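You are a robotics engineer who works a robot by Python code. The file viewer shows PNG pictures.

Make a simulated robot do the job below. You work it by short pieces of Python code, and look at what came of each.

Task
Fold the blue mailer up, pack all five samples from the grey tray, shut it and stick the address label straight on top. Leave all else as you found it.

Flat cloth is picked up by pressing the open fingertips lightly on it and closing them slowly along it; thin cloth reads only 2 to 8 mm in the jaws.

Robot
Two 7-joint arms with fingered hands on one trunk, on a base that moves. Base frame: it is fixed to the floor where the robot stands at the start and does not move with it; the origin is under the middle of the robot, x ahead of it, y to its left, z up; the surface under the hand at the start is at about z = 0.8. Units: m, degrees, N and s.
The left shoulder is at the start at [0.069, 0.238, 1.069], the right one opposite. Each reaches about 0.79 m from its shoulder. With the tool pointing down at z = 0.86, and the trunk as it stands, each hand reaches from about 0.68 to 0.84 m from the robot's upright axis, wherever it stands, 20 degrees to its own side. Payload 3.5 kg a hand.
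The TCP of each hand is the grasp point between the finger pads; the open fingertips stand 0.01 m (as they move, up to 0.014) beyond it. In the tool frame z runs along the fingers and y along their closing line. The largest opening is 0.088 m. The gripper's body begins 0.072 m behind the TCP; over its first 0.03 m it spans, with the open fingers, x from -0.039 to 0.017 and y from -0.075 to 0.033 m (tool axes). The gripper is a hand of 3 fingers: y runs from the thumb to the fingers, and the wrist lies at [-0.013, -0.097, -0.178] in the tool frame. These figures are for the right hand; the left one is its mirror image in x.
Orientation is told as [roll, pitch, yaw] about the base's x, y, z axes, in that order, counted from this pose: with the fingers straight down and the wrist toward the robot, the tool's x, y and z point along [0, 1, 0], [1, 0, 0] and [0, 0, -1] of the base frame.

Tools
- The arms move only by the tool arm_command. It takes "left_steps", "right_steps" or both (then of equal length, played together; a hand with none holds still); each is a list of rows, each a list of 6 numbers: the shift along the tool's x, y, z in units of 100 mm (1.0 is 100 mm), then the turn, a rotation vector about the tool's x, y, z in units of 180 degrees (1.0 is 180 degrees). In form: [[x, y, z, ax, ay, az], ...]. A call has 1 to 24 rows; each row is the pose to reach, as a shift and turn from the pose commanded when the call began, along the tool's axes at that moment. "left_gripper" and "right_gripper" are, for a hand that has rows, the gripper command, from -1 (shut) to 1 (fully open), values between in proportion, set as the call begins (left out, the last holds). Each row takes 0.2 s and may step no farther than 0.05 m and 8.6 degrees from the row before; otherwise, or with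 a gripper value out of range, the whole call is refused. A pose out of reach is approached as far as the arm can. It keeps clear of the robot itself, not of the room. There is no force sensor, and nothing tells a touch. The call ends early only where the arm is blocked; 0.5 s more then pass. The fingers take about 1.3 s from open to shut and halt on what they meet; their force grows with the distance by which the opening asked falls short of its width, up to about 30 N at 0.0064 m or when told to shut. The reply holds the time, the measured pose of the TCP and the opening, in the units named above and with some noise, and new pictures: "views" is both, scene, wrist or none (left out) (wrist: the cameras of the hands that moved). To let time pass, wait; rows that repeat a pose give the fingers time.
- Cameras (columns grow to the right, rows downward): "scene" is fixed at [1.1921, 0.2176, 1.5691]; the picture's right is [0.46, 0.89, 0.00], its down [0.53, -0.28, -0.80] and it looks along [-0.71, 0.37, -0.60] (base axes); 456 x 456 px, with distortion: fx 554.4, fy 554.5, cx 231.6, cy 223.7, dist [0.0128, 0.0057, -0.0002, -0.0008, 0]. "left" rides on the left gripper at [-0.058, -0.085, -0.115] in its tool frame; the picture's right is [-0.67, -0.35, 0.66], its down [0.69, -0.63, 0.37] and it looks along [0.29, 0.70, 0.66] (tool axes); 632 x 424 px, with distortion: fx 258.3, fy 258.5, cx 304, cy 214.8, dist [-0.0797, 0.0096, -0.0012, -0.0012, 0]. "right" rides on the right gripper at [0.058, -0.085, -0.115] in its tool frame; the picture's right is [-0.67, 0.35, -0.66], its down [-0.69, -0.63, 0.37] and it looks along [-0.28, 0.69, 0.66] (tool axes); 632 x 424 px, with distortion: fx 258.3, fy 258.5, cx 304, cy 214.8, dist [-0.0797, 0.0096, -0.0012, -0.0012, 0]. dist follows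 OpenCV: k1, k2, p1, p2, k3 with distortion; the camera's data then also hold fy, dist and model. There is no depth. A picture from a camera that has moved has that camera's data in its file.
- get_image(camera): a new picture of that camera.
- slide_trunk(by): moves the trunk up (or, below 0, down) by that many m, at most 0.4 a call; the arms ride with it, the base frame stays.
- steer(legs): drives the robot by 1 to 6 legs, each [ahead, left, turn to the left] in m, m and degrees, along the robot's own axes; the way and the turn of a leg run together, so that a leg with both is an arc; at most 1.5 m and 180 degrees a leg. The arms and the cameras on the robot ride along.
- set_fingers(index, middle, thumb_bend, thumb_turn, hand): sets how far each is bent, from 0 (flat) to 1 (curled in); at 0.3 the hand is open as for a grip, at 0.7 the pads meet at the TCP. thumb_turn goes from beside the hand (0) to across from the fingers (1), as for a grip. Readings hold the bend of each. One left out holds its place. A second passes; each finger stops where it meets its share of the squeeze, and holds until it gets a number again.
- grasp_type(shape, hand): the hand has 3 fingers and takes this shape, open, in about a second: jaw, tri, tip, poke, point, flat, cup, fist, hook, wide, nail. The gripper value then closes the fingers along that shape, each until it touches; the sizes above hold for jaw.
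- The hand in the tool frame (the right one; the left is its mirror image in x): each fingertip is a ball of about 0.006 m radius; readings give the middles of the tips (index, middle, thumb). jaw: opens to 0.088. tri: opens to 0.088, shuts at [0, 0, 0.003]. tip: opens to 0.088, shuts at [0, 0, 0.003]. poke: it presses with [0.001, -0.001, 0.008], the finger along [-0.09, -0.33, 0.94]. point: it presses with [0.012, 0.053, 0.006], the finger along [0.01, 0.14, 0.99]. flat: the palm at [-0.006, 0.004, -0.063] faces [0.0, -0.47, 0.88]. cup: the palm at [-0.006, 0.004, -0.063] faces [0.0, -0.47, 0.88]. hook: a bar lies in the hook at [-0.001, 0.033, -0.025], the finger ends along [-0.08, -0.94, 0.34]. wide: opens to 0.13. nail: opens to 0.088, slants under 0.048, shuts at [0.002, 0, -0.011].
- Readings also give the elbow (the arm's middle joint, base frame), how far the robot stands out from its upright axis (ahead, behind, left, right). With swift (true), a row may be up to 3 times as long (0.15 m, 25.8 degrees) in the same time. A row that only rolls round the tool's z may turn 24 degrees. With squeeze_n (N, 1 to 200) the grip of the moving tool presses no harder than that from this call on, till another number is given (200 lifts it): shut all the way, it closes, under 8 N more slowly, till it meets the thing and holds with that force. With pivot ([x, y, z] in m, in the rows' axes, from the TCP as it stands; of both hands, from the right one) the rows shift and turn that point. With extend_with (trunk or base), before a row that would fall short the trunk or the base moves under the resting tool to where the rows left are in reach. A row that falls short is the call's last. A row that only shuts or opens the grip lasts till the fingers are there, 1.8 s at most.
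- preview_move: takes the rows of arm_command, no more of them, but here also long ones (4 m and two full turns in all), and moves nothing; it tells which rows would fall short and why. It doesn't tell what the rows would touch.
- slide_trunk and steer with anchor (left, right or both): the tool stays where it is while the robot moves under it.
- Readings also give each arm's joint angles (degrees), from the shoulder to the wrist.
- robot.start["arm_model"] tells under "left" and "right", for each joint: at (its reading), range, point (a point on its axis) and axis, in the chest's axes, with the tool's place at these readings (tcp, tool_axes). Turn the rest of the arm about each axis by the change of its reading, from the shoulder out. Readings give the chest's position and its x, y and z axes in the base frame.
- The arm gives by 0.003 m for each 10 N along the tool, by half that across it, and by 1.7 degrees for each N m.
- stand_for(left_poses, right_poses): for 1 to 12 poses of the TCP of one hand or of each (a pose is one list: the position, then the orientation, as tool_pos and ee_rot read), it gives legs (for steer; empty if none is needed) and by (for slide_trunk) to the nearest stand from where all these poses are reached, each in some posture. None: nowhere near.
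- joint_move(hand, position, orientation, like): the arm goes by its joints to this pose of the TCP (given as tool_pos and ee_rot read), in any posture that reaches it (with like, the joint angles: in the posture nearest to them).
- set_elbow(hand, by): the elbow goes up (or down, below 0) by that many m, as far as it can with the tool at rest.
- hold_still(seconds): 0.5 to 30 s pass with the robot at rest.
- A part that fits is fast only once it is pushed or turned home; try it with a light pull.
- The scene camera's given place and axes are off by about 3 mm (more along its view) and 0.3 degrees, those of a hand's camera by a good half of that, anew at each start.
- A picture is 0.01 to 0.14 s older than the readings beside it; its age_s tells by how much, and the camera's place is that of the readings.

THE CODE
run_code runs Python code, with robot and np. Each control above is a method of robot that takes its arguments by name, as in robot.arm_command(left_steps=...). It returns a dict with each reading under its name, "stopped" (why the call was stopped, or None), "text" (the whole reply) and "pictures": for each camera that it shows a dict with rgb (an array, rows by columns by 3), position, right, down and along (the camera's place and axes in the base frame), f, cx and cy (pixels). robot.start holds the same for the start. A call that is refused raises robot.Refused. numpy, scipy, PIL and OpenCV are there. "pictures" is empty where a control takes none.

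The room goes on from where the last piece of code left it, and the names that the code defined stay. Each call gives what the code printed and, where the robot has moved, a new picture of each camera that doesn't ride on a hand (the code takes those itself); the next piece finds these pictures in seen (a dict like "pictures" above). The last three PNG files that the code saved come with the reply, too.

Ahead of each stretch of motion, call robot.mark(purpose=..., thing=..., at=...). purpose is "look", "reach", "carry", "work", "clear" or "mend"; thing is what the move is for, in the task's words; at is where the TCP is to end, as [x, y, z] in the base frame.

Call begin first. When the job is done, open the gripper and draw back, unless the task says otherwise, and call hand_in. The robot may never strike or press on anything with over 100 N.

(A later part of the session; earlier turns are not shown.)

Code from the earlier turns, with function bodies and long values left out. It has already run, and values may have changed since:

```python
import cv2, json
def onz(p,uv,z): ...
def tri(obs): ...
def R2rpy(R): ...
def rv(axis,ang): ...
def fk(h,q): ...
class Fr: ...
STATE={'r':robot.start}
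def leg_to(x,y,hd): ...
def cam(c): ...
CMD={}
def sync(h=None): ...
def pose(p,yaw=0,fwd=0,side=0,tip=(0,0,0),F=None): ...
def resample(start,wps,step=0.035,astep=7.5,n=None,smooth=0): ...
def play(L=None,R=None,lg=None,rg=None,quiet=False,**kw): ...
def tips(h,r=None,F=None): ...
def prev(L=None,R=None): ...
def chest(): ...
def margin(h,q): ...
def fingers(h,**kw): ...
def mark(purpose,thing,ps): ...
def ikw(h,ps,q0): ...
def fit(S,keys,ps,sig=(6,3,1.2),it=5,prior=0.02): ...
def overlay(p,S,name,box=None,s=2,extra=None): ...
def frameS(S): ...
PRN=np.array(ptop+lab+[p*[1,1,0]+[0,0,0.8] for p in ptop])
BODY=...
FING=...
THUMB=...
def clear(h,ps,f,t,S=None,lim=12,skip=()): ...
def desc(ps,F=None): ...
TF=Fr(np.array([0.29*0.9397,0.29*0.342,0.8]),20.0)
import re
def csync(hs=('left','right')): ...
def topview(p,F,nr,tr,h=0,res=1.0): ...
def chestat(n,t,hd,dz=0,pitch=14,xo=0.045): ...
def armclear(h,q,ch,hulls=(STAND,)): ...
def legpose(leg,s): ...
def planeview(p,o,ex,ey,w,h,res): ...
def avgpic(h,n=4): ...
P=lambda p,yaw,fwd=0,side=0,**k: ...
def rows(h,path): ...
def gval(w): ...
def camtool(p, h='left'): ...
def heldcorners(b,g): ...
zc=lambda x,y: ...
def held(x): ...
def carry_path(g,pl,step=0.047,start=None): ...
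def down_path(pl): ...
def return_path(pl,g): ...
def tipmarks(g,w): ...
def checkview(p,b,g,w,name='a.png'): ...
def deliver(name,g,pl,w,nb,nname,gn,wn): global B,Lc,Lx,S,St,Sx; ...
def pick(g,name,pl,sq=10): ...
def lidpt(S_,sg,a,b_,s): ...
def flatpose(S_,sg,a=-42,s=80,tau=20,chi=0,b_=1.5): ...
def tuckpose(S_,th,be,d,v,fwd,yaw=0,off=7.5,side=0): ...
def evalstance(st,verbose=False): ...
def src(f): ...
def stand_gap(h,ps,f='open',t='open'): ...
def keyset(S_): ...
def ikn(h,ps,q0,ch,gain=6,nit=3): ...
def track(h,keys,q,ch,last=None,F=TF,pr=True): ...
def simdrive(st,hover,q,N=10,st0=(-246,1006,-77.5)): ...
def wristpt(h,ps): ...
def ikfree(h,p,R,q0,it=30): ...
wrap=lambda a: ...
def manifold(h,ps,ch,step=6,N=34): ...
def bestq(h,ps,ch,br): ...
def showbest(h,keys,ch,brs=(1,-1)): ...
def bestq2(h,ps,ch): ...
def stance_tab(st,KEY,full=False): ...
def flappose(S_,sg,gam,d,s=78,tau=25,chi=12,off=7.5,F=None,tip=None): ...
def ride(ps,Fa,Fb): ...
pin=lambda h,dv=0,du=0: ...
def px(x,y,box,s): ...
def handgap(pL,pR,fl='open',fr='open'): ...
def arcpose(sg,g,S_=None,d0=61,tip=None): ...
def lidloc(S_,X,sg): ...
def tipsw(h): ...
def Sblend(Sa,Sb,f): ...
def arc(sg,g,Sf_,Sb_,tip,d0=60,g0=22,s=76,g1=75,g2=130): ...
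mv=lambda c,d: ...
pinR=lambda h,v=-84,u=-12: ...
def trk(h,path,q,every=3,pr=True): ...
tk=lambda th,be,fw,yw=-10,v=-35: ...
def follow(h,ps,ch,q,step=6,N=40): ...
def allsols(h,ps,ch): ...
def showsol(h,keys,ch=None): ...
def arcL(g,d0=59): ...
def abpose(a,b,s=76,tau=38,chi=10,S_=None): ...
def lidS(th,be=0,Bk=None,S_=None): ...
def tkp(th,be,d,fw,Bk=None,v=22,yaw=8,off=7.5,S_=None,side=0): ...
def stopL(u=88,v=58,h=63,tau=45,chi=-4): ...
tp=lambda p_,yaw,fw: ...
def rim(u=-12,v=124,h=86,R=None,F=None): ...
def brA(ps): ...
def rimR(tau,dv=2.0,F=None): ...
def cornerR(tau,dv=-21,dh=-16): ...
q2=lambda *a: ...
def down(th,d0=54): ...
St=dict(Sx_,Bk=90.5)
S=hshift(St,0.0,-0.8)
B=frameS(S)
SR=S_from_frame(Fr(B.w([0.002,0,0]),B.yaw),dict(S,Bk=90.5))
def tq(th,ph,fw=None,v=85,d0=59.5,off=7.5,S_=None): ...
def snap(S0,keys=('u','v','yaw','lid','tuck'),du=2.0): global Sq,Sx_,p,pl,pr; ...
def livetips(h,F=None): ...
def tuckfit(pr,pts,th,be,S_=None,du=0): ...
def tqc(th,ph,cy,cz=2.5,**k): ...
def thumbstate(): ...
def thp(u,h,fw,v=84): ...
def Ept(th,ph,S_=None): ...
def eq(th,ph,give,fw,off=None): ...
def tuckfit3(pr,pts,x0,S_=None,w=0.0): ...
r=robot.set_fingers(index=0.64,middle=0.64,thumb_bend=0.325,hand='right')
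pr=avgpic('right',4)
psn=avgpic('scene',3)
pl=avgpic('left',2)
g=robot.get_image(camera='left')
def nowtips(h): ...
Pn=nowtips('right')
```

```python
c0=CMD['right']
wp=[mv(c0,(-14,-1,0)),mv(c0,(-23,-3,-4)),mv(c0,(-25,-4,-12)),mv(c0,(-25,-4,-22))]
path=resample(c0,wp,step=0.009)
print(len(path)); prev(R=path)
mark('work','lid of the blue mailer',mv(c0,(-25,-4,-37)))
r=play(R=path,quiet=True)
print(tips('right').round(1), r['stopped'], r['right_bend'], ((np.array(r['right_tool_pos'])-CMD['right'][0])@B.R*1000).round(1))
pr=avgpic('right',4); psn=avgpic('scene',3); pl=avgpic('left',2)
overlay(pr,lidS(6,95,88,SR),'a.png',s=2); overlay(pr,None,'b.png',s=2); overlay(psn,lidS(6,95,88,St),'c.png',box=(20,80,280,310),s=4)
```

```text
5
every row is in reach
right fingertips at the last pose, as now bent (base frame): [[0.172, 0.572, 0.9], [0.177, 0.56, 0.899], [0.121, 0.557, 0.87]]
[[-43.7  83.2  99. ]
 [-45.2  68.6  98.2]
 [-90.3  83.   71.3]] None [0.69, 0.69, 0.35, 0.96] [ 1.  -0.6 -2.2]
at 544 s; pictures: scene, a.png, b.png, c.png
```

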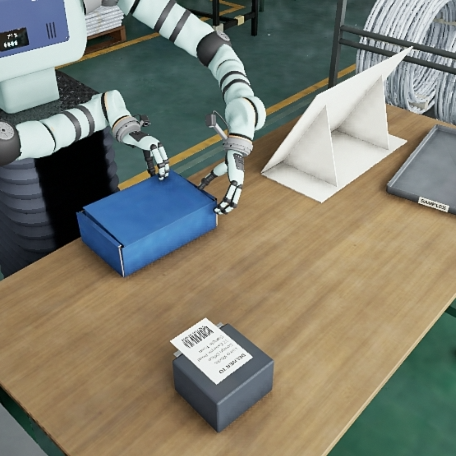

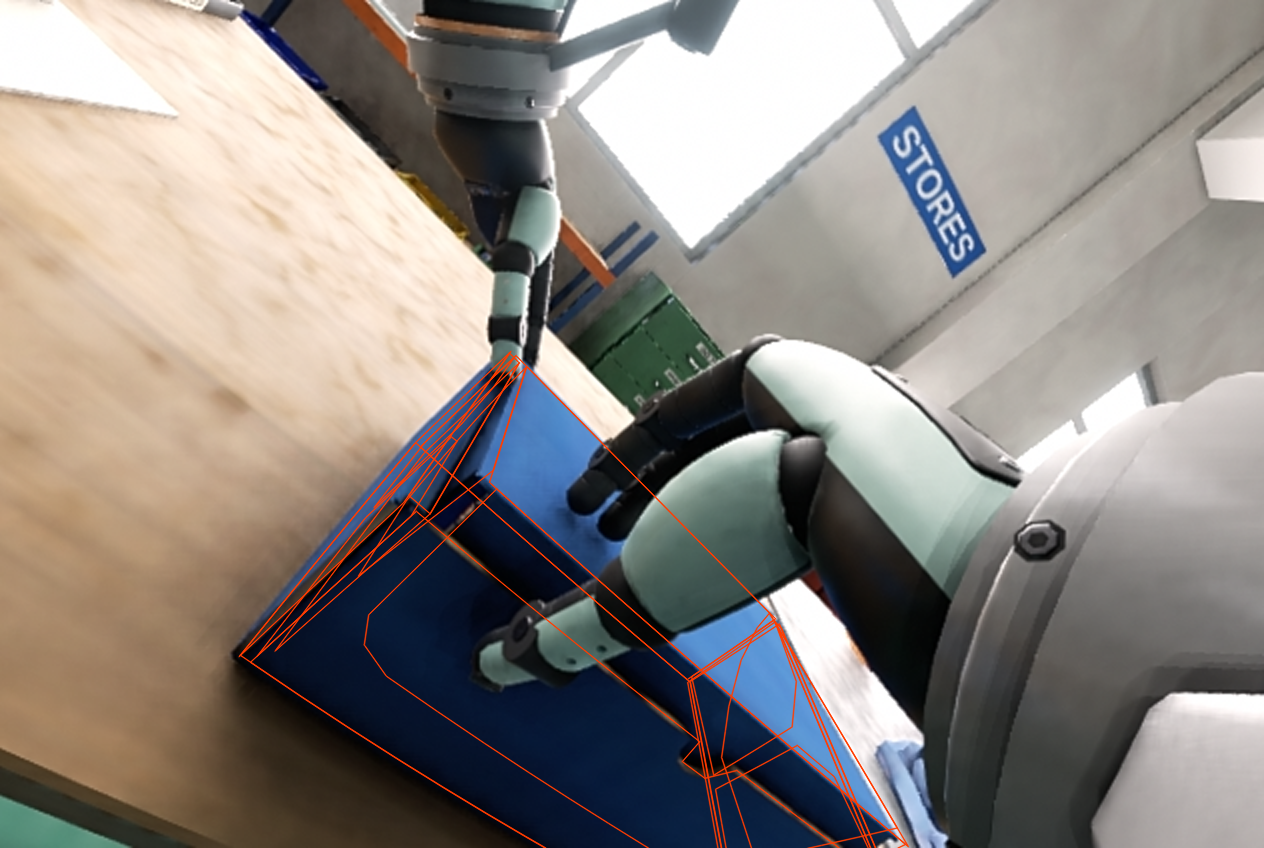

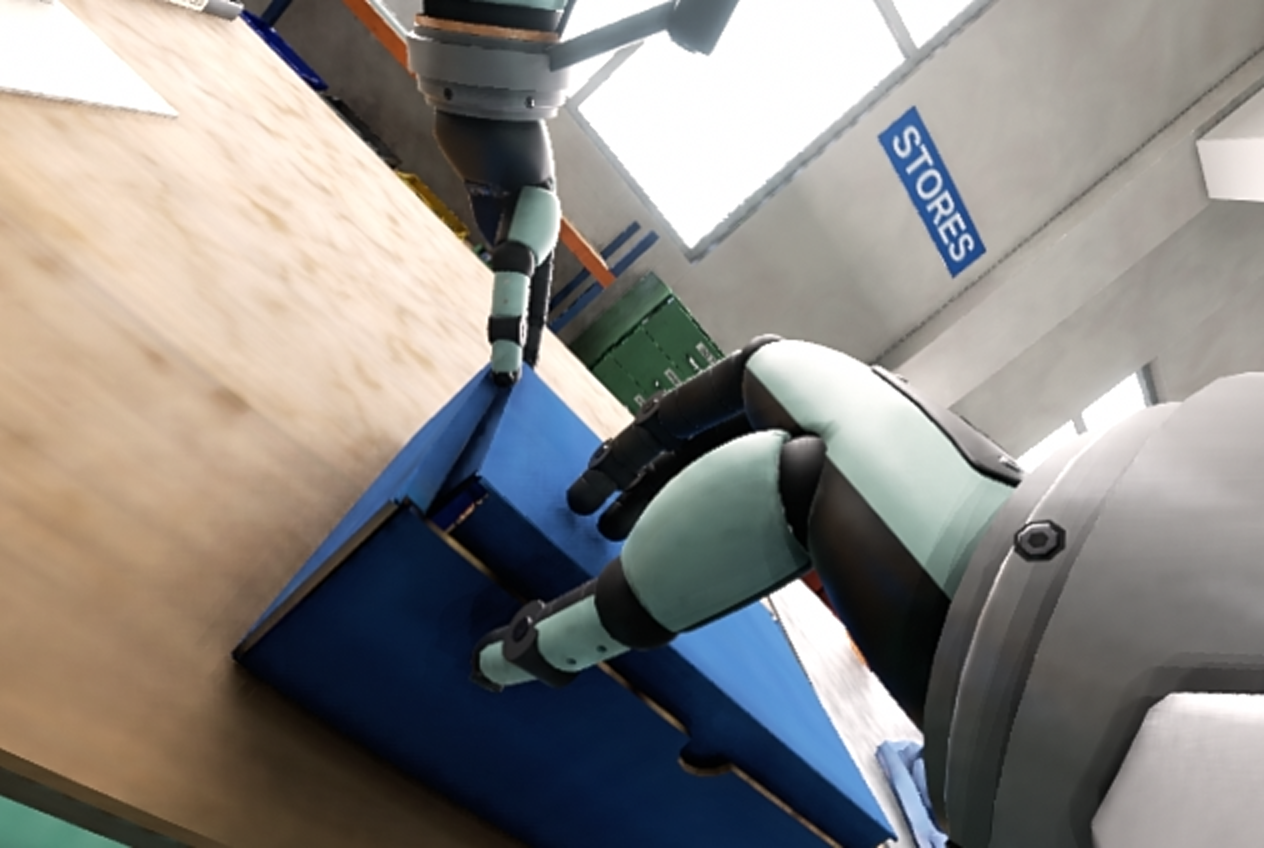

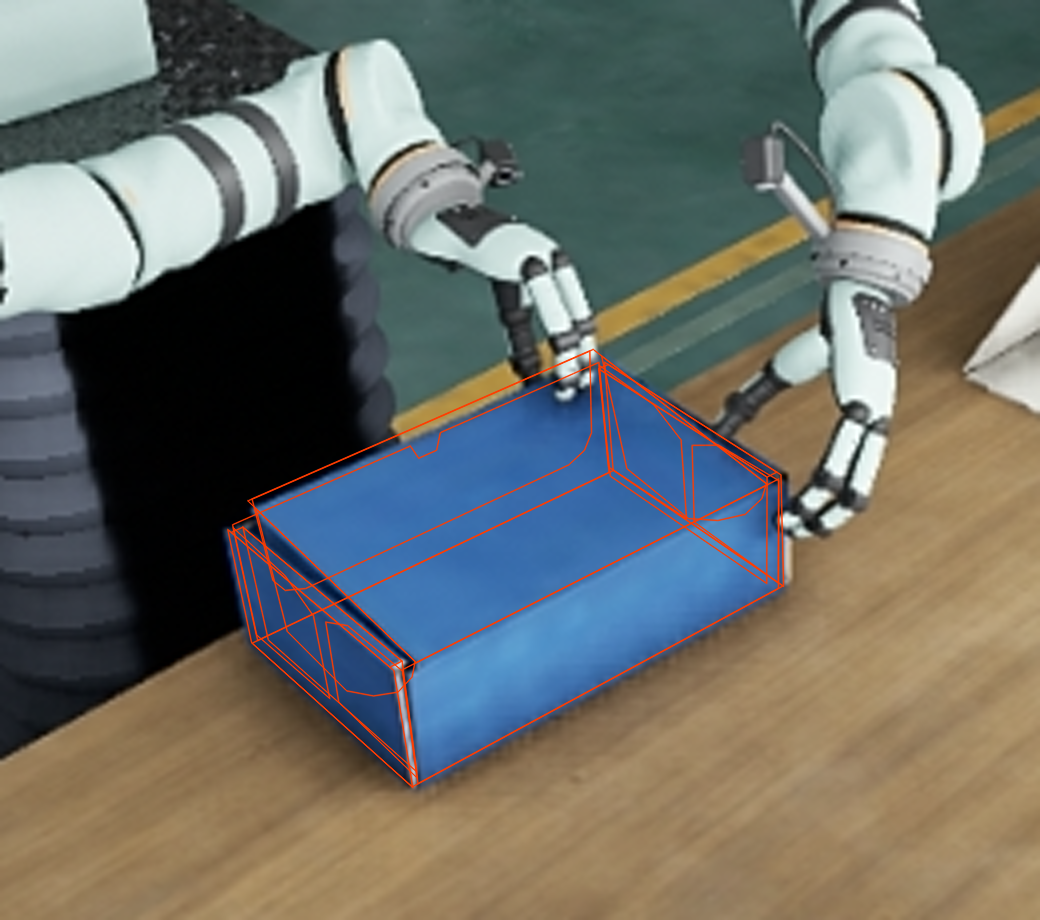

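```python
c1=CMD['right']
path=resample(c1,[mv(c1,(-1,0,-15))],step=0.006)
r=play(R=path,quiet=True)
print(tips('right').round(1), r['stopped'], r['right_bend'], ((np.array(r['right_tool_pos'])-CMD['right'][0])@B.R*1000).round(1))
pr=avgpic('right',4); psn=avgpic('scene',3); pl=avgpic('left',2)
overlay(pl,None,'a.png',s=2); overlay(pr,None,'b.png',s=2); overlay(psn,None,'c.png',box=(20,80,280,310),s=4)
```

```text
[[-46.1  84.7  84.9]
 [-44.8  71.8  84.7]
 [-92.7  84.5  57.2]] None [0.69, 0.66, 0.35, 0.96] [-0.4  0.8 -1.3]
at 545 s; pictures: scene, a.png, b.png, c.png
```

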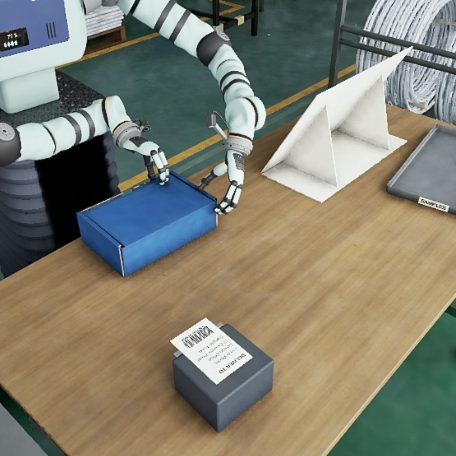

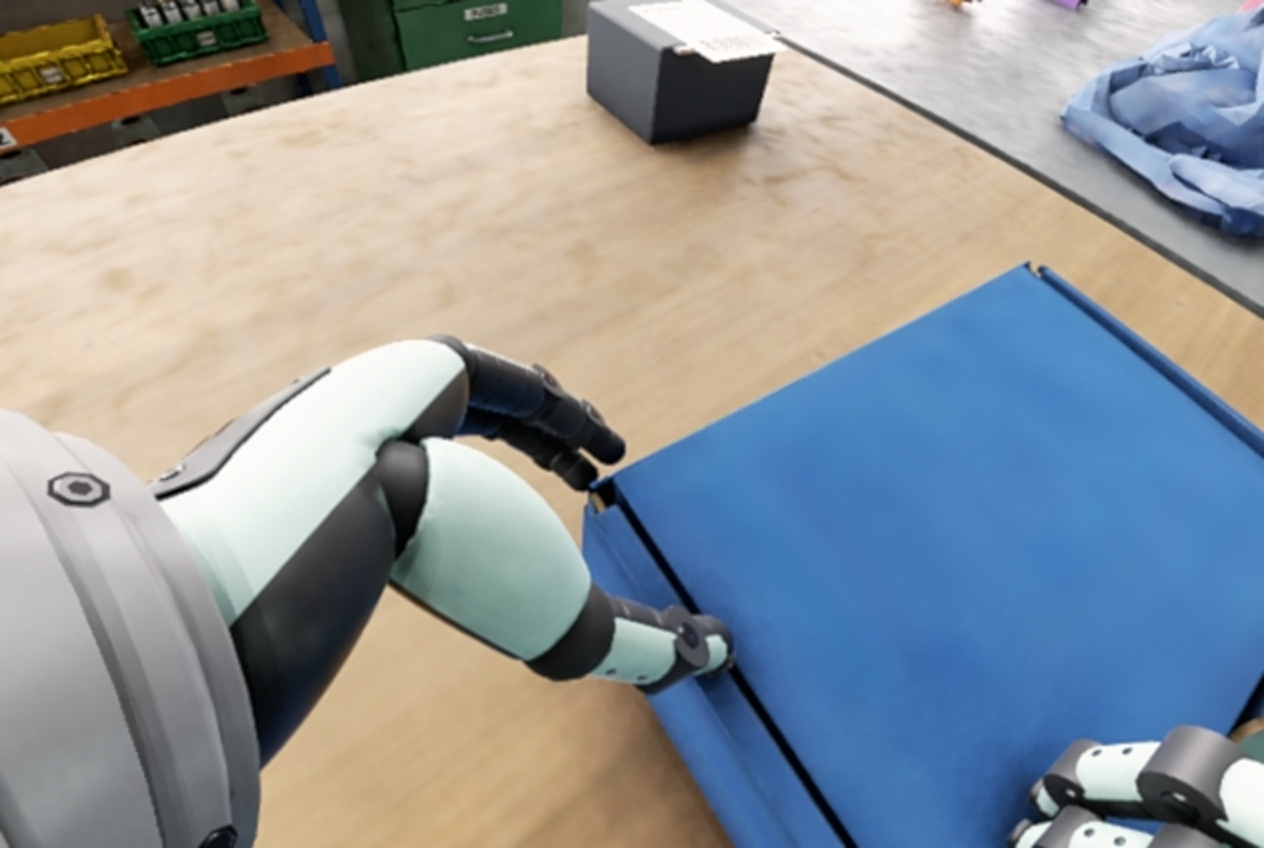

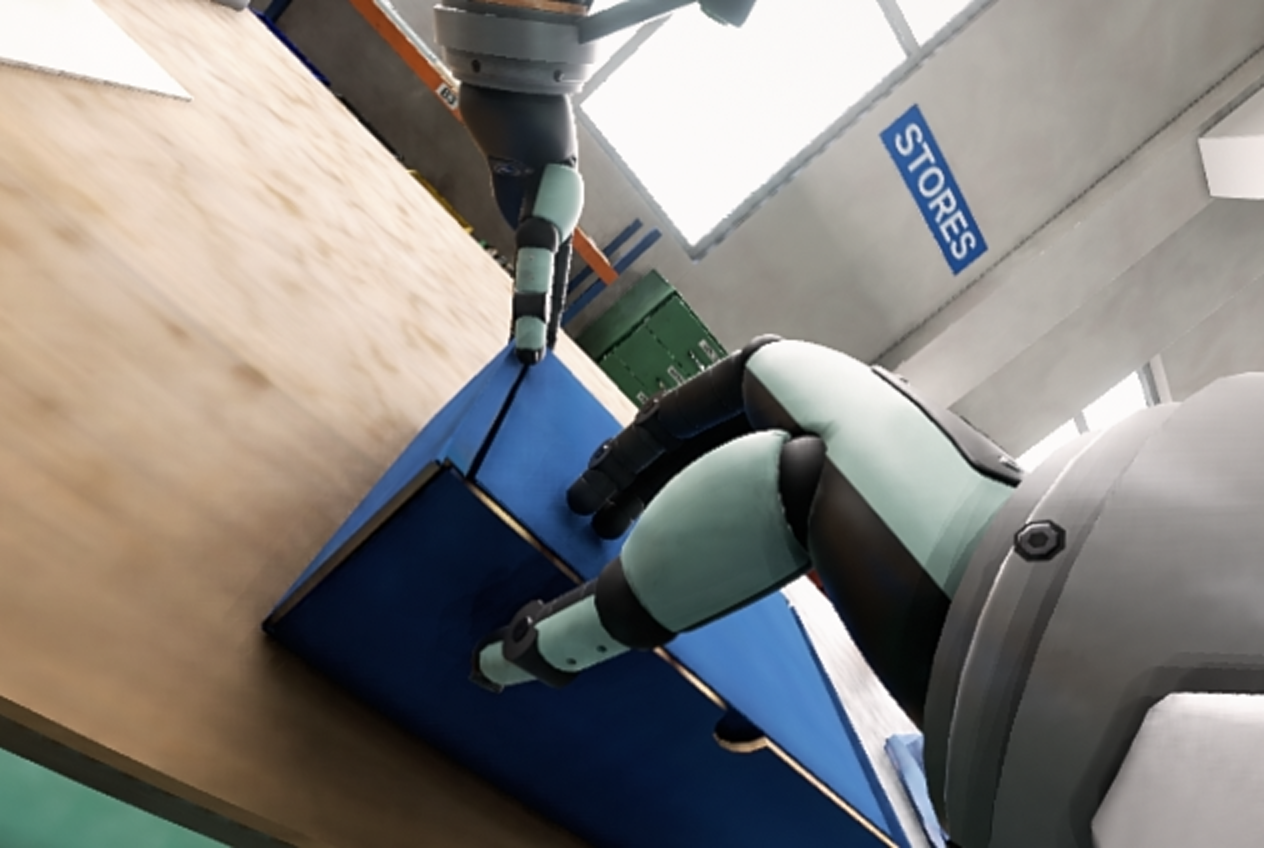

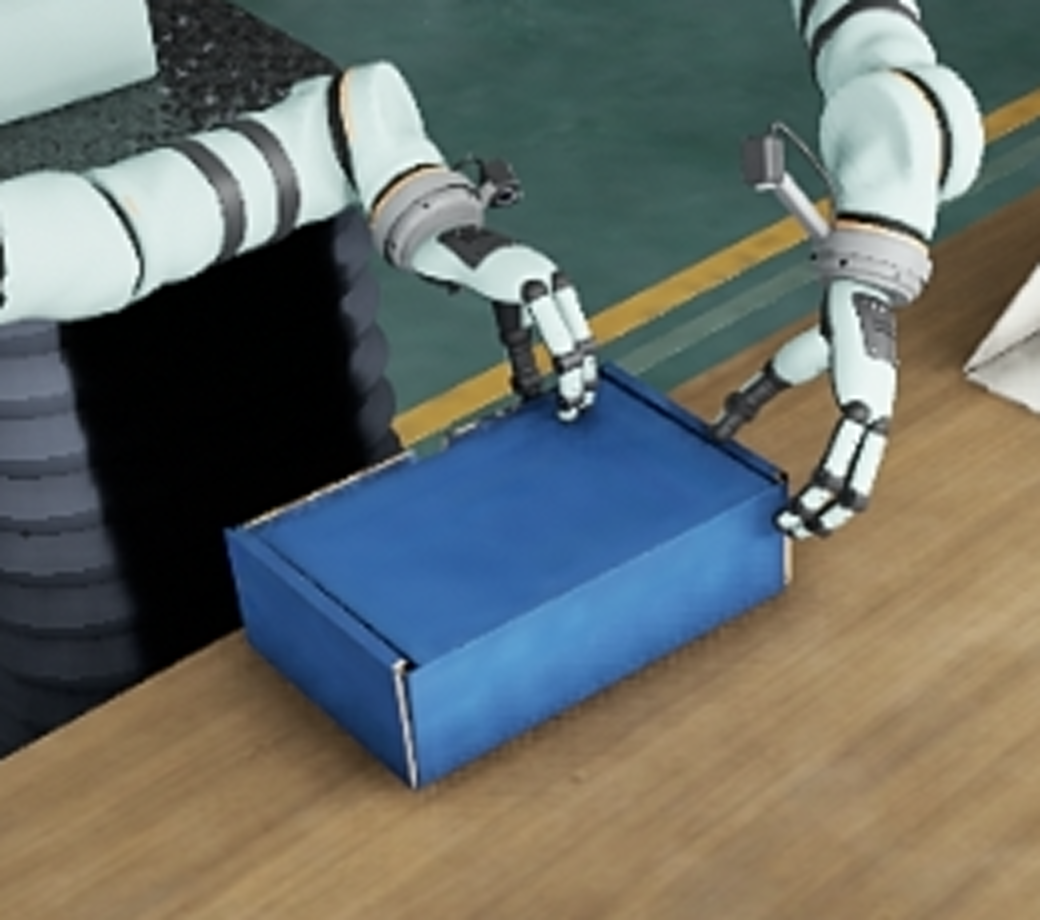

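```python
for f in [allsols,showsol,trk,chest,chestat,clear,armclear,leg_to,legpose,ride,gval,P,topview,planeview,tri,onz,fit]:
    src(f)
r=STATE['r']; print(r['text'][:2500]); print(PRN); print(BODY,FING,THUMB)
overlay(psn,None,'a.png',box=(160,305,290,440),s=7); overlay(pl,None,'b.png',box=(280,0,420,80),s=8)
```

```text
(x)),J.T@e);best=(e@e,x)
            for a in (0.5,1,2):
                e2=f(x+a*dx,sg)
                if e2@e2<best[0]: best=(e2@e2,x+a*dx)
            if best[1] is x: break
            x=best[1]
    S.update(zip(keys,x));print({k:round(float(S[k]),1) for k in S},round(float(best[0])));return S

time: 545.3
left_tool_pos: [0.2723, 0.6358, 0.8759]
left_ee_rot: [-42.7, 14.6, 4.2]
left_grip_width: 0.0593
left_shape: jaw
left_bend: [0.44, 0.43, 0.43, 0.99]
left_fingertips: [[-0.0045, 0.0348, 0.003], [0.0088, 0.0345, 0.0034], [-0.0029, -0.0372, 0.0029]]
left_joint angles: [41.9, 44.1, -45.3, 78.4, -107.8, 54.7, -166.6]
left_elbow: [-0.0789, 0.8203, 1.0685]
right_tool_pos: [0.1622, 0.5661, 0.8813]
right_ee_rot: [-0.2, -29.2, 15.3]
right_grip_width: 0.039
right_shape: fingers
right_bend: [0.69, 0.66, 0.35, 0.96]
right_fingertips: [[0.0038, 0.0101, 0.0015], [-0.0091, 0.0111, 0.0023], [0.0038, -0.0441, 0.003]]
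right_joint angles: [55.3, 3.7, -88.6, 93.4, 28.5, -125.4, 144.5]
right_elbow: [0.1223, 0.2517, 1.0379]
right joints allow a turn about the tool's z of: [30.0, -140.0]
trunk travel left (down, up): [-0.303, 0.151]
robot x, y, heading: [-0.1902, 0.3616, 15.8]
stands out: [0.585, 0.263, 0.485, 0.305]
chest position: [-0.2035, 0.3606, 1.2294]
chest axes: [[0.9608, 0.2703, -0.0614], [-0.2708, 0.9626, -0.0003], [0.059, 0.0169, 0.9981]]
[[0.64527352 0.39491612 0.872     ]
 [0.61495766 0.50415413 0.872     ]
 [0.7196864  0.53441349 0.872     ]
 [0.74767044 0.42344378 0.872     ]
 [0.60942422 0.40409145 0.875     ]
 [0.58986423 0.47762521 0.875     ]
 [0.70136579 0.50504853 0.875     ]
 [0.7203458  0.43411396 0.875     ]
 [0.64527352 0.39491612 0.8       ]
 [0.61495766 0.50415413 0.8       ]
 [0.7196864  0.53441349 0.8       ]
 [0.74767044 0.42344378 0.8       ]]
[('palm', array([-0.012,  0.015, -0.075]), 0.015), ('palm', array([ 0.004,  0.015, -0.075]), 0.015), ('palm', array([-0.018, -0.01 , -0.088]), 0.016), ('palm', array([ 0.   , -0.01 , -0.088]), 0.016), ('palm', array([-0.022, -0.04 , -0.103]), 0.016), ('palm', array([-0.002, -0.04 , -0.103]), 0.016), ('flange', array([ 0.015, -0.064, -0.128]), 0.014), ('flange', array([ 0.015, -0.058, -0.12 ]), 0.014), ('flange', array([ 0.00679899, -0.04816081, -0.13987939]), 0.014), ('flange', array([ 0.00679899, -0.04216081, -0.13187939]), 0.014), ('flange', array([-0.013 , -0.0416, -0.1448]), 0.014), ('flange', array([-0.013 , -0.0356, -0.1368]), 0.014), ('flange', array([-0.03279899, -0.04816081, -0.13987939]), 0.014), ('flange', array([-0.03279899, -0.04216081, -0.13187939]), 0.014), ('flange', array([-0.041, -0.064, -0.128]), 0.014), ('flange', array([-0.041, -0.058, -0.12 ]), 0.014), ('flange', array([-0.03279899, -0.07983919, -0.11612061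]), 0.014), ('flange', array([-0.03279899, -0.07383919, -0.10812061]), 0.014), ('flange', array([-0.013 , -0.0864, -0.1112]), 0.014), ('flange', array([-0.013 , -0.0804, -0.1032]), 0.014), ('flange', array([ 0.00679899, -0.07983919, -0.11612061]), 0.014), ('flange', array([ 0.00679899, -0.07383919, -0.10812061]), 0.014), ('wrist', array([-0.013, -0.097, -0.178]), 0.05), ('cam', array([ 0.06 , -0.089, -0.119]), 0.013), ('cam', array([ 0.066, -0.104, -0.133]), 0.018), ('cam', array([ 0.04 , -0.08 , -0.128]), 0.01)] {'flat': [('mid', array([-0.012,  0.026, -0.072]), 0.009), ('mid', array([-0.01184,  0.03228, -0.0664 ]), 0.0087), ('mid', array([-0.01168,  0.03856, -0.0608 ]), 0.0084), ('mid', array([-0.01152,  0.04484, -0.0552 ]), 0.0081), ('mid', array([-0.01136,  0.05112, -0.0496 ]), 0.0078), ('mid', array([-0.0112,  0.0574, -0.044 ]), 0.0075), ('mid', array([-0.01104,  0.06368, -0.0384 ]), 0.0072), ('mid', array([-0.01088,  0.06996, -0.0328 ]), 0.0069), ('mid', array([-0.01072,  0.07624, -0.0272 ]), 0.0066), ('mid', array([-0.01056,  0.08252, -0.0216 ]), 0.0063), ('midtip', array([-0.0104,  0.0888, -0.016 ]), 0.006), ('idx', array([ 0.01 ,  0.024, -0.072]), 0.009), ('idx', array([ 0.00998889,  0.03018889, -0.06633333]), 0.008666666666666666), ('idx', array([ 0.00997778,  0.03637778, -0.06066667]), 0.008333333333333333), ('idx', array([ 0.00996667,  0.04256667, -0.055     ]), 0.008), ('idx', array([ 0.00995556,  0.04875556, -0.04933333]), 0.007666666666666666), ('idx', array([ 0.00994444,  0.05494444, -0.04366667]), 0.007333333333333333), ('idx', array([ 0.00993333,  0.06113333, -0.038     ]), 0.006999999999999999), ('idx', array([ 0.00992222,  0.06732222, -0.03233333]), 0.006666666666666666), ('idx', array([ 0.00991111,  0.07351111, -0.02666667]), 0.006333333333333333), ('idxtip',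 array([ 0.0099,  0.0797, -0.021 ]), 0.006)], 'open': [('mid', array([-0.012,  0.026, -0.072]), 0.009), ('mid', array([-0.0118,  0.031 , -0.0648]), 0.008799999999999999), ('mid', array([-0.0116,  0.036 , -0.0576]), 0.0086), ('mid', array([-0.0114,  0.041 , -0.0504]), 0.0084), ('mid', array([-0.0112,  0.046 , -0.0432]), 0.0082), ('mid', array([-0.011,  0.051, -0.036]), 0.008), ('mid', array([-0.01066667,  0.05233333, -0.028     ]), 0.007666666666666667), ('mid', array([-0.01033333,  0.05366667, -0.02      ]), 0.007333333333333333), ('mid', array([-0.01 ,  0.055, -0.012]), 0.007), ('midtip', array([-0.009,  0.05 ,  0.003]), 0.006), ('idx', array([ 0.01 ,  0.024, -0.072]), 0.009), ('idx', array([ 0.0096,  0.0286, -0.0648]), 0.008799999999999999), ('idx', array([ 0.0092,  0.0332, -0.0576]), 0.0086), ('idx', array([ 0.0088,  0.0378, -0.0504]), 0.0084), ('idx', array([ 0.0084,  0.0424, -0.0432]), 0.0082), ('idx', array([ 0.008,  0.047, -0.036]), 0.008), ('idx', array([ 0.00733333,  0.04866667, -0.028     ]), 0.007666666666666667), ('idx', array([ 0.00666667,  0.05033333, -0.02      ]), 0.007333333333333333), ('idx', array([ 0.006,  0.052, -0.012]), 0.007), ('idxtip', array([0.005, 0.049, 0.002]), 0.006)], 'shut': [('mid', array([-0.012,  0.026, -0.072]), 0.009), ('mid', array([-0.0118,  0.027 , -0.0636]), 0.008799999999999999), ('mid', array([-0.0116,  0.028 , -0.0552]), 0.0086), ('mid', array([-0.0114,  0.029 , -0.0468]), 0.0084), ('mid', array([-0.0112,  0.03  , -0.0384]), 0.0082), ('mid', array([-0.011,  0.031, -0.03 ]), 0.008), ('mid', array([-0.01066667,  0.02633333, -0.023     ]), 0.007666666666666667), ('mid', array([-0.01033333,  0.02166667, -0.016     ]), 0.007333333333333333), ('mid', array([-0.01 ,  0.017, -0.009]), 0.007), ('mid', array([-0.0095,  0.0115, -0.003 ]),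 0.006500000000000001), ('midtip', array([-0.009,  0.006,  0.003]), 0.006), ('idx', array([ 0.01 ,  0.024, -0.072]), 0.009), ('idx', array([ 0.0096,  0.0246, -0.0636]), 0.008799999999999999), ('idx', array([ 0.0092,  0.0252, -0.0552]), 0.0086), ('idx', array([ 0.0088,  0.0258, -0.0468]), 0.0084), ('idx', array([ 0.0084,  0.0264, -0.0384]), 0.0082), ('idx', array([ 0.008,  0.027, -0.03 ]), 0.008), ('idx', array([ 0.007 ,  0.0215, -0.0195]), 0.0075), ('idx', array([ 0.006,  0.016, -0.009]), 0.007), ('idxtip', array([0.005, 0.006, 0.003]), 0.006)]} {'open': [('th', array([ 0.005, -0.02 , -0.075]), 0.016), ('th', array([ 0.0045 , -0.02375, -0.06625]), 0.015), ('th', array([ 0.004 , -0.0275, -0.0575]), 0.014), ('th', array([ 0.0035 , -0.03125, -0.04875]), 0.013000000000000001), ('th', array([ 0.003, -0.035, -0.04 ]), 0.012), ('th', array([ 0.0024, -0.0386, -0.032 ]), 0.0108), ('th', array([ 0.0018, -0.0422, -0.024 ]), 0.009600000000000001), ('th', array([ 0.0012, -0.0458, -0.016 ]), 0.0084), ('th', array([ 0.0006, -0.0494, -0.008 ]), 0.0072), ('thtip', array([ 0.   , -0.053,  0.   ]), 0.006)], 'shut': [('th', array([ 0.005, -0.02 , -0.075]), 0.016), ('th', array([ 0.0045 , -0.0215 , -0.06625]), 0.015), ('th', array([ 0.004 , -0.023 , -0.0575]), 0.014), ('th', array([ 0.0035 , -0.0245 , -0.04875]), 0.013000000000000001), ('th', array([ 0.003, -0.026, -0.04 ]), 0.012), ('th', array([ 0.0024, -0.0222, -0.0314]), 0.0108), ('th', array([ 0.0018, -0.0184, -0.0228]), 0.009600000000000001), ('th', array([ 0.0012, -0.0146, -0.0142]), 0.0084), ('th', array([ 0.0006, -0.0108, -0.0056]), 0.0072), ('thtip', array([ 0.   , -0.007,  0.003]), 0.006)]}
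at 545 s; pictures: a.png, b.png
```

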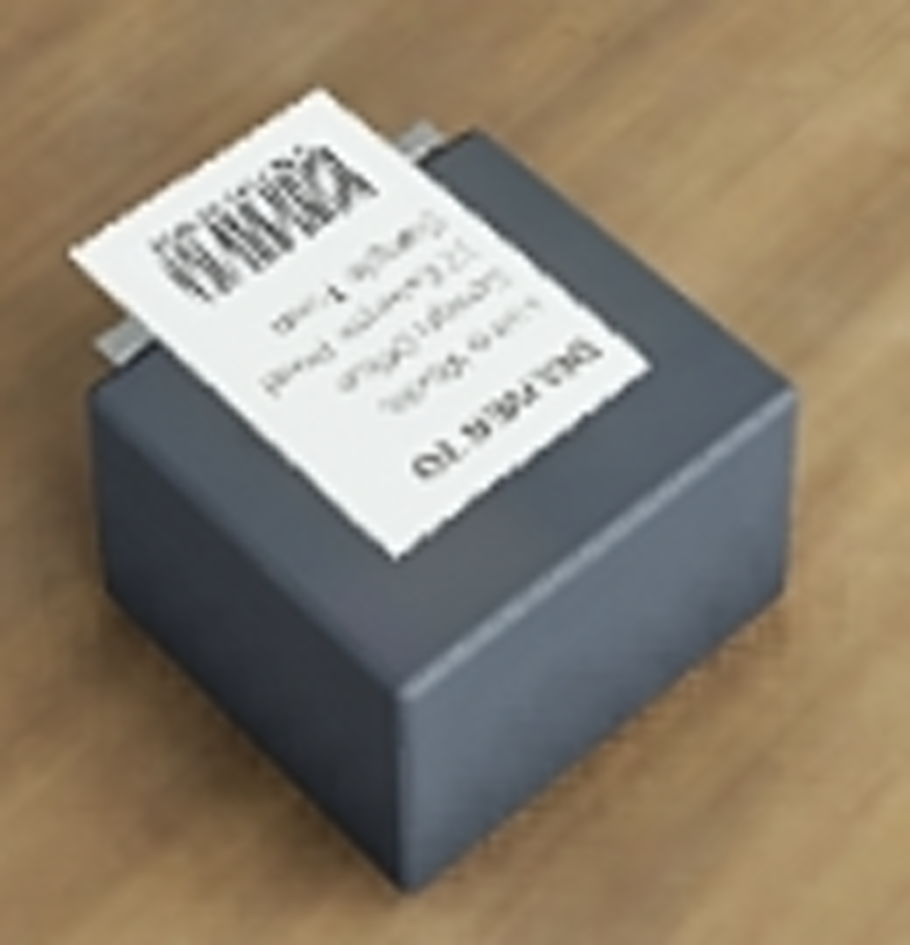

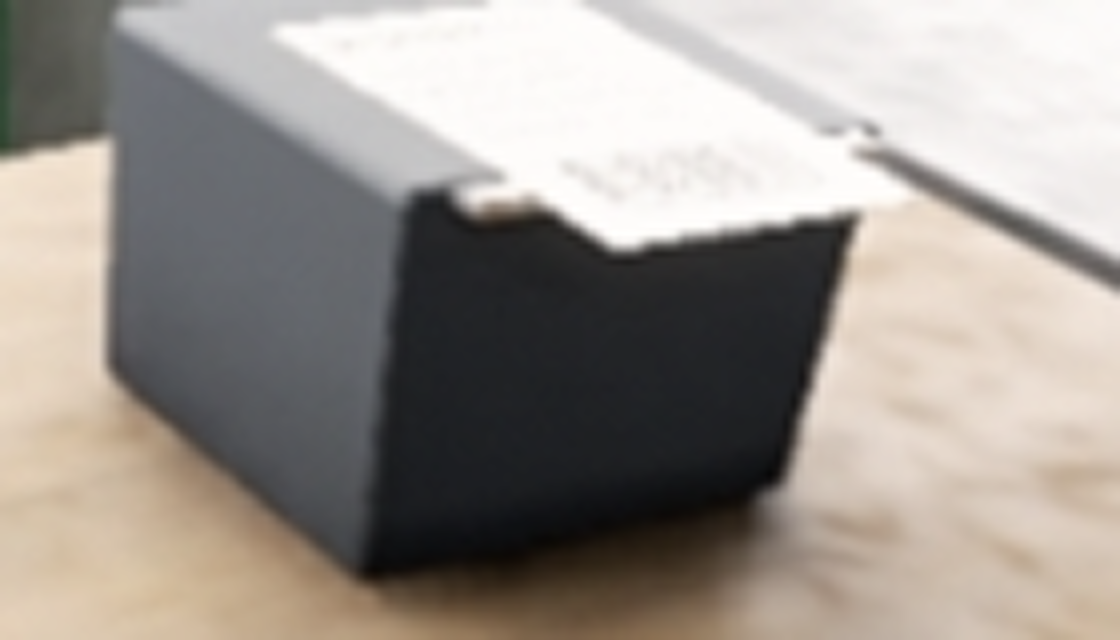

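```python
def cz(x0,y0,s,*pts): return [np.array([x0+(x+0.5)/s-0.5,y0+(y+0.5)/s-0.5]) for x,y in pts]
sc_=cz(160,305,7,(320,86),(68,248),(397,560),(652,366),(425,118),(95,345))
lc_=cz(280,0,8,(622,253),(922,192),(268,32),(475,203))
for nm,a,b in (('NL',sc_[0],lc_[0]),('NR',sc_[1],lc_[1]),('FL',sc_[3],lc_[2]),('barL',sc_[4],lc_[3])):
    X,e=tri([(psn,a),(pl,b)]); print(nm,X.round(4),(TF.l(X)*1000).round(1),e)
for z in (0.872,0.875):
    C=np.array([onz(psn,q,z) for q in sc_]); print(z,(TF.l(C)*1000).round(1).tolist())
    d=C[3]-C[0]; d2=C[2]-C[1]; e=C[0]-C[1]; e2=C[3]-C[2]
    print([round(np.degrees(np.arctan2(x[1],x[0])),1) for x in (d,d2,e,e2)],[round(np.linalg.norm(x)*1000,1) for x in (d,d2,e,e2)])
Sx=fit(dict(St,Bk=89,lid=91,tuck=90),['u','v','yaw','Bk','lid'],[psn],sig=(3,1.2))
print(np.round(TF.l(frameS(Sx).o)*1000,1),frameS(Sx).yaw, np.round(TF.l(B.o)*1000,1),B.yaw)
overlay(psn,Sx,'a.png',box=(60,150,240,290),s=6)
print(robot.start['text'][:1800])
```

```text
NL [0.5874 0.4773 0.874 ] [425.2 247.6  74. ] [array([-0.4, -0. ]), array([-0.5, -0.1])]
NR [0.6089 0.4044 0.8757] [420.5 171.8  75.7] [array([0.4, 0.1]), array([ 0.5, -0. ])]
FL [0.6999 0.5073 0.8748] [541.2 237.4  74.8] [array([-0.2,  0. ]), array([-0.2, -0.1])]
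barL [0.6092 0.4959 0.8745] [452.1 257.6  74.5] [array([ 0.1, -0. ]), array([0.1, 0. ])]
0.872 [[424.3, 249.4, 72.0], [417.3, 173.4, 72.0], [534.0, 162.8, 72.0], [540.0, 239.4, 72.0], [450.3, 259.1, 72.0], [443.0, 158.4, 72.0]]
[np.float64(15.1), np.float64(14.8), np.float64(104.7), np.float64(105.6)] [np.float64(116.1), np.float64(117.2), np.float64(76.3), np.float64(76.9)]
0.875 [[426.4, 247.4, 75.0], [419.4, 171.8, 75.0], [535.6, 161.2, 75.0], [541.5, 237.5, 75.0], [452.3, 257.1, 75.0], [445.0, 156.8, 75.0]]
[np.float64(15.1), np.float64(14.8), np.float64(104.7), np.float64(105.6)] [np.float64(115.6), np.float64(116.7), np.float64(75.9), np.float64(76.5)]
{'u': -49.2, 'v': 1.8, 'yaw': -28.1, 'F': 89.0, 'h': 0.0, 'rx': 0.0, 'ry': 0.0, 'Bk': 89.1, 'eFL': 90.0, 'eFR': 90.0, 'eBL': 90.0, 'lid': 94.8, 'eBR': 90.9, 'sR': 90.0, 'rollR': 180.0, 'sL': 90.0, 'rollL': 180.0, 'dR': 86.9, 'dL': 90.0, 'tuck': 90.0} 16
[105.6 391.9   0. ] 14.908391624142713 [104.5 391.2   0. ] 15.054886233816873
time: 0.0
left_tool_pos: [0.2985, 0.4105, 1.0952]
left_ee_rot: [-0.2, 0.0, 0.0]
left_grip_width: 0.0876
left_shape: jaw
left_bend: [0.3, 0.3, 0.3, 0.97]
left_fingertips: [[-0.0054, 0.0494, 0.0015], [0.0092, 0.0502, 0.0022], [0.0001, -0.0502, 0.001]]
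left_joint angles: [-49.8, 80.6, 106.9, 129.2, 142.8, -107.7, 61.4]
left_elbow: [-0.0127, 0.5265, 1.1127]
right_tool_pos: [0.4657, 0.052, 1.0462]
right_ee_rot: [-0.1, 0.0, 0.0]
right_grip_width: 0.0878
right_shape: jaw
right_bend: [0.3, 0.3, 0.3, 0.97]
right_fingertips: [[0.0059, 0.049, 0.0026], [-0.009, 0.0496, 0.0028], [0.0004, -0.0499, 0.0011]]
right_joint angles: [129.6, 38.0, -77.2, 106.2, 117.5, -110.1, 132.4]
right_elbow: [0.3681, -0.2509, 1.233]
trunk travel left (down, up): [-0.15, 0.305]
robot x, y, heading: [0.0003, -0.0007, -0.1]
stands out: [0.529, 0.234, 0.601, 0.312]
chest position: [0.0456, 0.0018, 1.0663]
chest axes: [[0.9697, -0.0004, -0.2444], [0.0, 1.0, -0.0017], [0.2444, 0.0016, 0.9697]]
at 545 s; pictures: a.png
```

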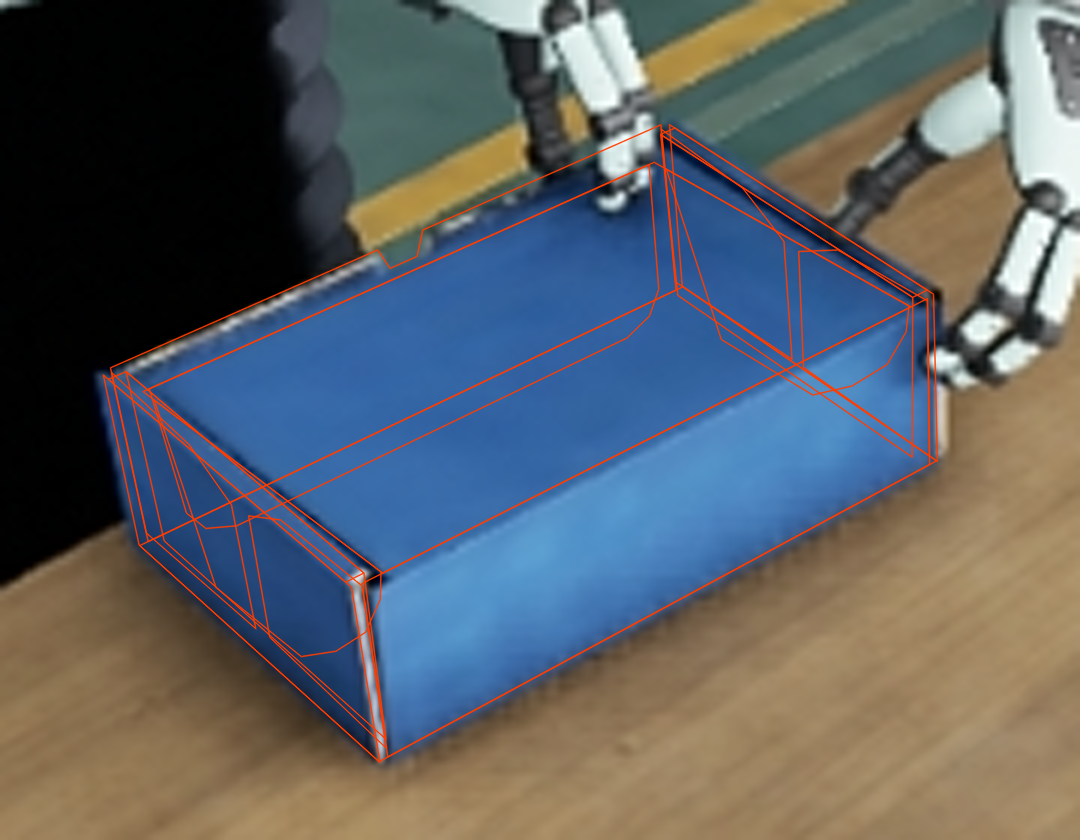

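```python
LF=Fr(TF.w(np.array([422.7,209.7,0])/1000),15.0)
PINCH=np.array([0,0,0.003])
def PL(p,yaw,fwd,side=0): return pose(p,yaw,fwd,side,F=LF,tip=PINCH)
def PBp(p,yaw,fwd,side=0): return pose(p,yaw,fwd,side,F=B,tip=PINCH)
pick_=PL((13,0,75),0,60); place_=PBp((-45,0,93),0,60)
def pv(h,ps,via=()):
    path=resample(CMD[h],list(via)+[ps],step=0.06,astep=15)
    print(robot.preview_move(**{h+'_steps':rows(h,path)})['text'][:900]); print()
up_=mv(CMD['right'],(-5,0,60))
pv('right',pick_,[up_]); 
for fw_ in (60,50,40): pv('right',PBp((-45,0,93),0,fw_),[up_])
pv('right',PBp((-45,0,93),30,60),[up_])
def aspose(ps): return [float(x) for x in ps[0]]+[float(x) for x in R2rpy(ps[1])]
print(robot.stand_for(right_poses=[aspose(pick_)])['text'])
print(robot.stand_for(right_poses=[aspose(place_)])['text'])
print(robot.stand_for(right_poses=[aspose(pick_),aspose(place_)])['text'])
```

```text
right hand would fall short: row 8, 9 (row 8: the arm is stretched; short by 0.019 m and 1.0 degrees; the last pose is in reach with the trunk moved by -0.15 m; with extend_with the robot looks for a place from which the rows are in reach)
right fingertips at the last pose, as now bent (base frame): [[0.613, 0.449, 0.885], [0.618, 0.437, 0.884], [0.589, 0.441, 0.837]]

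every row is in reach
right fingertips at the last pose, as now bent (base frame): [[0.196, 0.496, 0.902], [0.201, 0.484, 0.901], [0.172, 0.488, 0.854]]

every row is in reach
right fingertips at the last pose, as now bent (base frame): [[0.197, 0.496, 0.901], [0.203, 0.484, 0.9], [0.166, 0.487, 0.858]]

every row is in reach
right fingertips at the last pose, as now bent (base frame): [[0.199, 0.497, 0.9], [0.204, 0.485, 0.899], [0.16, 0.485, 0.864]]

every row is in reach
right fingertips at the last pose, as now bent (base frame): [[0.193, 0.496, 0.902], [0.204, 0.489, 0.901], [0.176, 0.478, 0.854]]

legs: []
by: -0.3
legs: []
by: 0.0
legs: [[0.0, 0.0, 15.0]]
by: -0.2
at 545 s; pictures: scene
```

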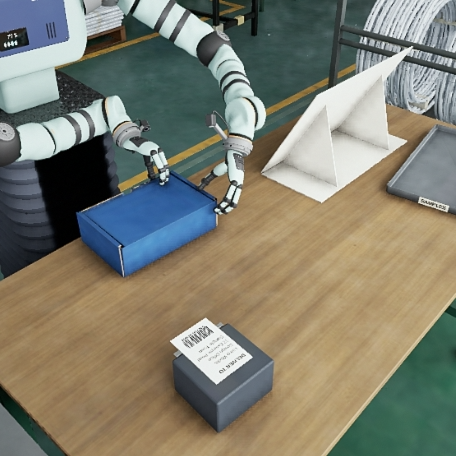

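```python
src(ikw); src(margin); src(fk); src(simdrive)
print(robot.start['arm_model']['left'])
r=STATE['r']; x,y,hd=r['robot x, y, heading']; FB=Fr(np.array([x,y,0.0]),hd)
print((FB.l(np.array(r['chest position']))*1000).round(1))
def chz(z):
    s=(z-1.0663)/(1.2294-1.0663); return FB.w(np.array([0.0453+s*(-0.0131-0.0453),0,z])),FB.R@rv([0,1,0],14.15+s*(3.52-14.15))
print(desc(CMD['left']))
for z in (1.12,1.066,1.0):
    print(z); showsol('right',[('pick',pick_),('pre',PL((-45,0,75),0,60)),('place',place_)],chz(z))
print('now'); showsol('right',[('place',place_),('cur',CMD['right'])],chz(1.229))
```

```text
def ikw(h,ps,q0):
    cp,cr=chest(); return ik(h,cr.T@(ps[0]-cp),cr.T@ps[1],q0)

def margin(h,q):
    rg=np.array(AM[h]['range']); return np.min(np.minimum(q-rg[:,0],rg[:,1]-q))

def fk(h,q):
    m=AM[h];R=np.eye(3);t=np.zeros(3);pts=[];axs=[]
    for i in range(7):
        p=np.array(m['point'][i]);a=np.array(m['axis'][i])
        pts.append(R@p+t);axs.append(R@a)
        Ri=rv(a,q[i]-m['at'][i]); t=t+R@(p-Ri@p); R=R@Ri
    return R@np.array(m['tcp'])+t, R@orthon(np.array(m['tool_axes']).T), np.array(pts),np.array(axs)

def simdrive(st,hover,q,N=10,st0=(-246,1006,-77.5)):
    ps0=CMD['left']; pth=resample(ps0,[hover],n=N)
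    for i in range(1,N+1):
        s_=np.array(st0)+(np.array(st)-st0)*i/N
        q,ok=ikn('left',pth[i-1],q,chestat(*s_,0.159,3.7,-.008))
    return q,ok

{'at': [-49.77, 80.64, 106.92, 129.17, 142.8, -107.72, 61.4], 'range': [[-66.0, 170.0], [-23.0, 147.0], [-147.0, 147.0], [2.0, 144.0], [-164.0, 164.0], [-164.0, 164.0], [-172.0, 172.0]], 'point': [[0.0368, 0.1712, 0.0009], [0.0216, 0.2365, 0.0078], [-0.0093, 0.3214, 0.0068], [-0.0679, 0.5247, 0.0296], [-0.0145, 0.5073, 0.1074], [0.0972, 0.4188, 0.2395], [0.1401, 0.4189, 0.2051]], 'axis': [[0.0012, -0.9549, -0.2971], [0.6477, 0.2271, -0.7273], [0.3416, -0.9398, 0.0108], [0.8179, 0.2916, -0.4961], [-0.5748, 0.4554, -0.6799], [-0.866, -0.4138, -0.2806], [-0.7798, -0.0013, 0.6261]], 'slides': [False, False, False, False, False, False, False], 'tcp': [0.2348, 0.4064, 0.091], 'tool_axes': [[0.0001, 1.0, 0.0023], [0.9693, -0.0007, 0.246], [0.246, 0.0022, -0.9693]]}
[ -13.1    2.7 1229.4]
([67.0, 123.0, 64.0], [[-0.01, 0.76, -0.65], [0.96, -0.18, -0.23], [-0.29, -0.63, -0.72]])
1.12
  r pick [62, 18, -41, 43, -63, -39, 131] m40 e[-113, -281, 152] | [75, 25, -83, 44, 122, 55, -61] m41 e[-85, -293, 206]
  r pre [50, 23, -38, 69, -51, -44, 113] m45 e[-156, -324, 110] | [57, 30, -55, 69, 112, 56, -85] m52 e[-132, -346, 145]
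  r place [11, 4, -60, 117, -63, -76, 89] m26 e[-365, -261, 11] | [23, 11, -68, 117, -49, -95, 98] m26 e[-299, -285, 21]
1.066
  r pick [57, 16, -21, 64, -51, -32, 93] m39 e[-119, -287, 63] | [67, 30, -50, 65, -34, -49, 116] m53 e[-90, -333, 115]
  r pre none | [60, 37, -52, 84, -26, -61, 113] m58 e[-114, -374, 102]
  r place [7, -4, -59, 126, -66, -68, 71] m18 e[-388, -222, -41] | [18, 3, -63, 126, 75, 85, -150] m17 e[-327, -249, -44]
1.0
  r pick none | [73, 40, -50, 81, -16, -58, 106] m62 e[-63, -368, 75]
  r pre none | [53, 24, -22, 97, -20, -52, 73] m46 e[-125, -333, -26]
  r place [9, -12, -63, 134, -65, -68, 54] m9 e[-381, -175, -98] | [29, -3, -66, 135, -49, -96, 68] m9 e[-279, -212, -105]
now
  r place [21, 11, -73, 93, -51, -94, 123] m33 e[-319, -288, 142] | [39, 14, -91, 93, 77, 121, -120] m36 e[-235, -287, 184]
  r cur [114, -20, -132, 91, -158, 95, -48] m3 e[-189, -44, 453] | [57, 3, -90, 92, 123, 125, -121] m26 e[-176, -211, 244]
at 545 s; pictures: none, as the robot has not moved
```

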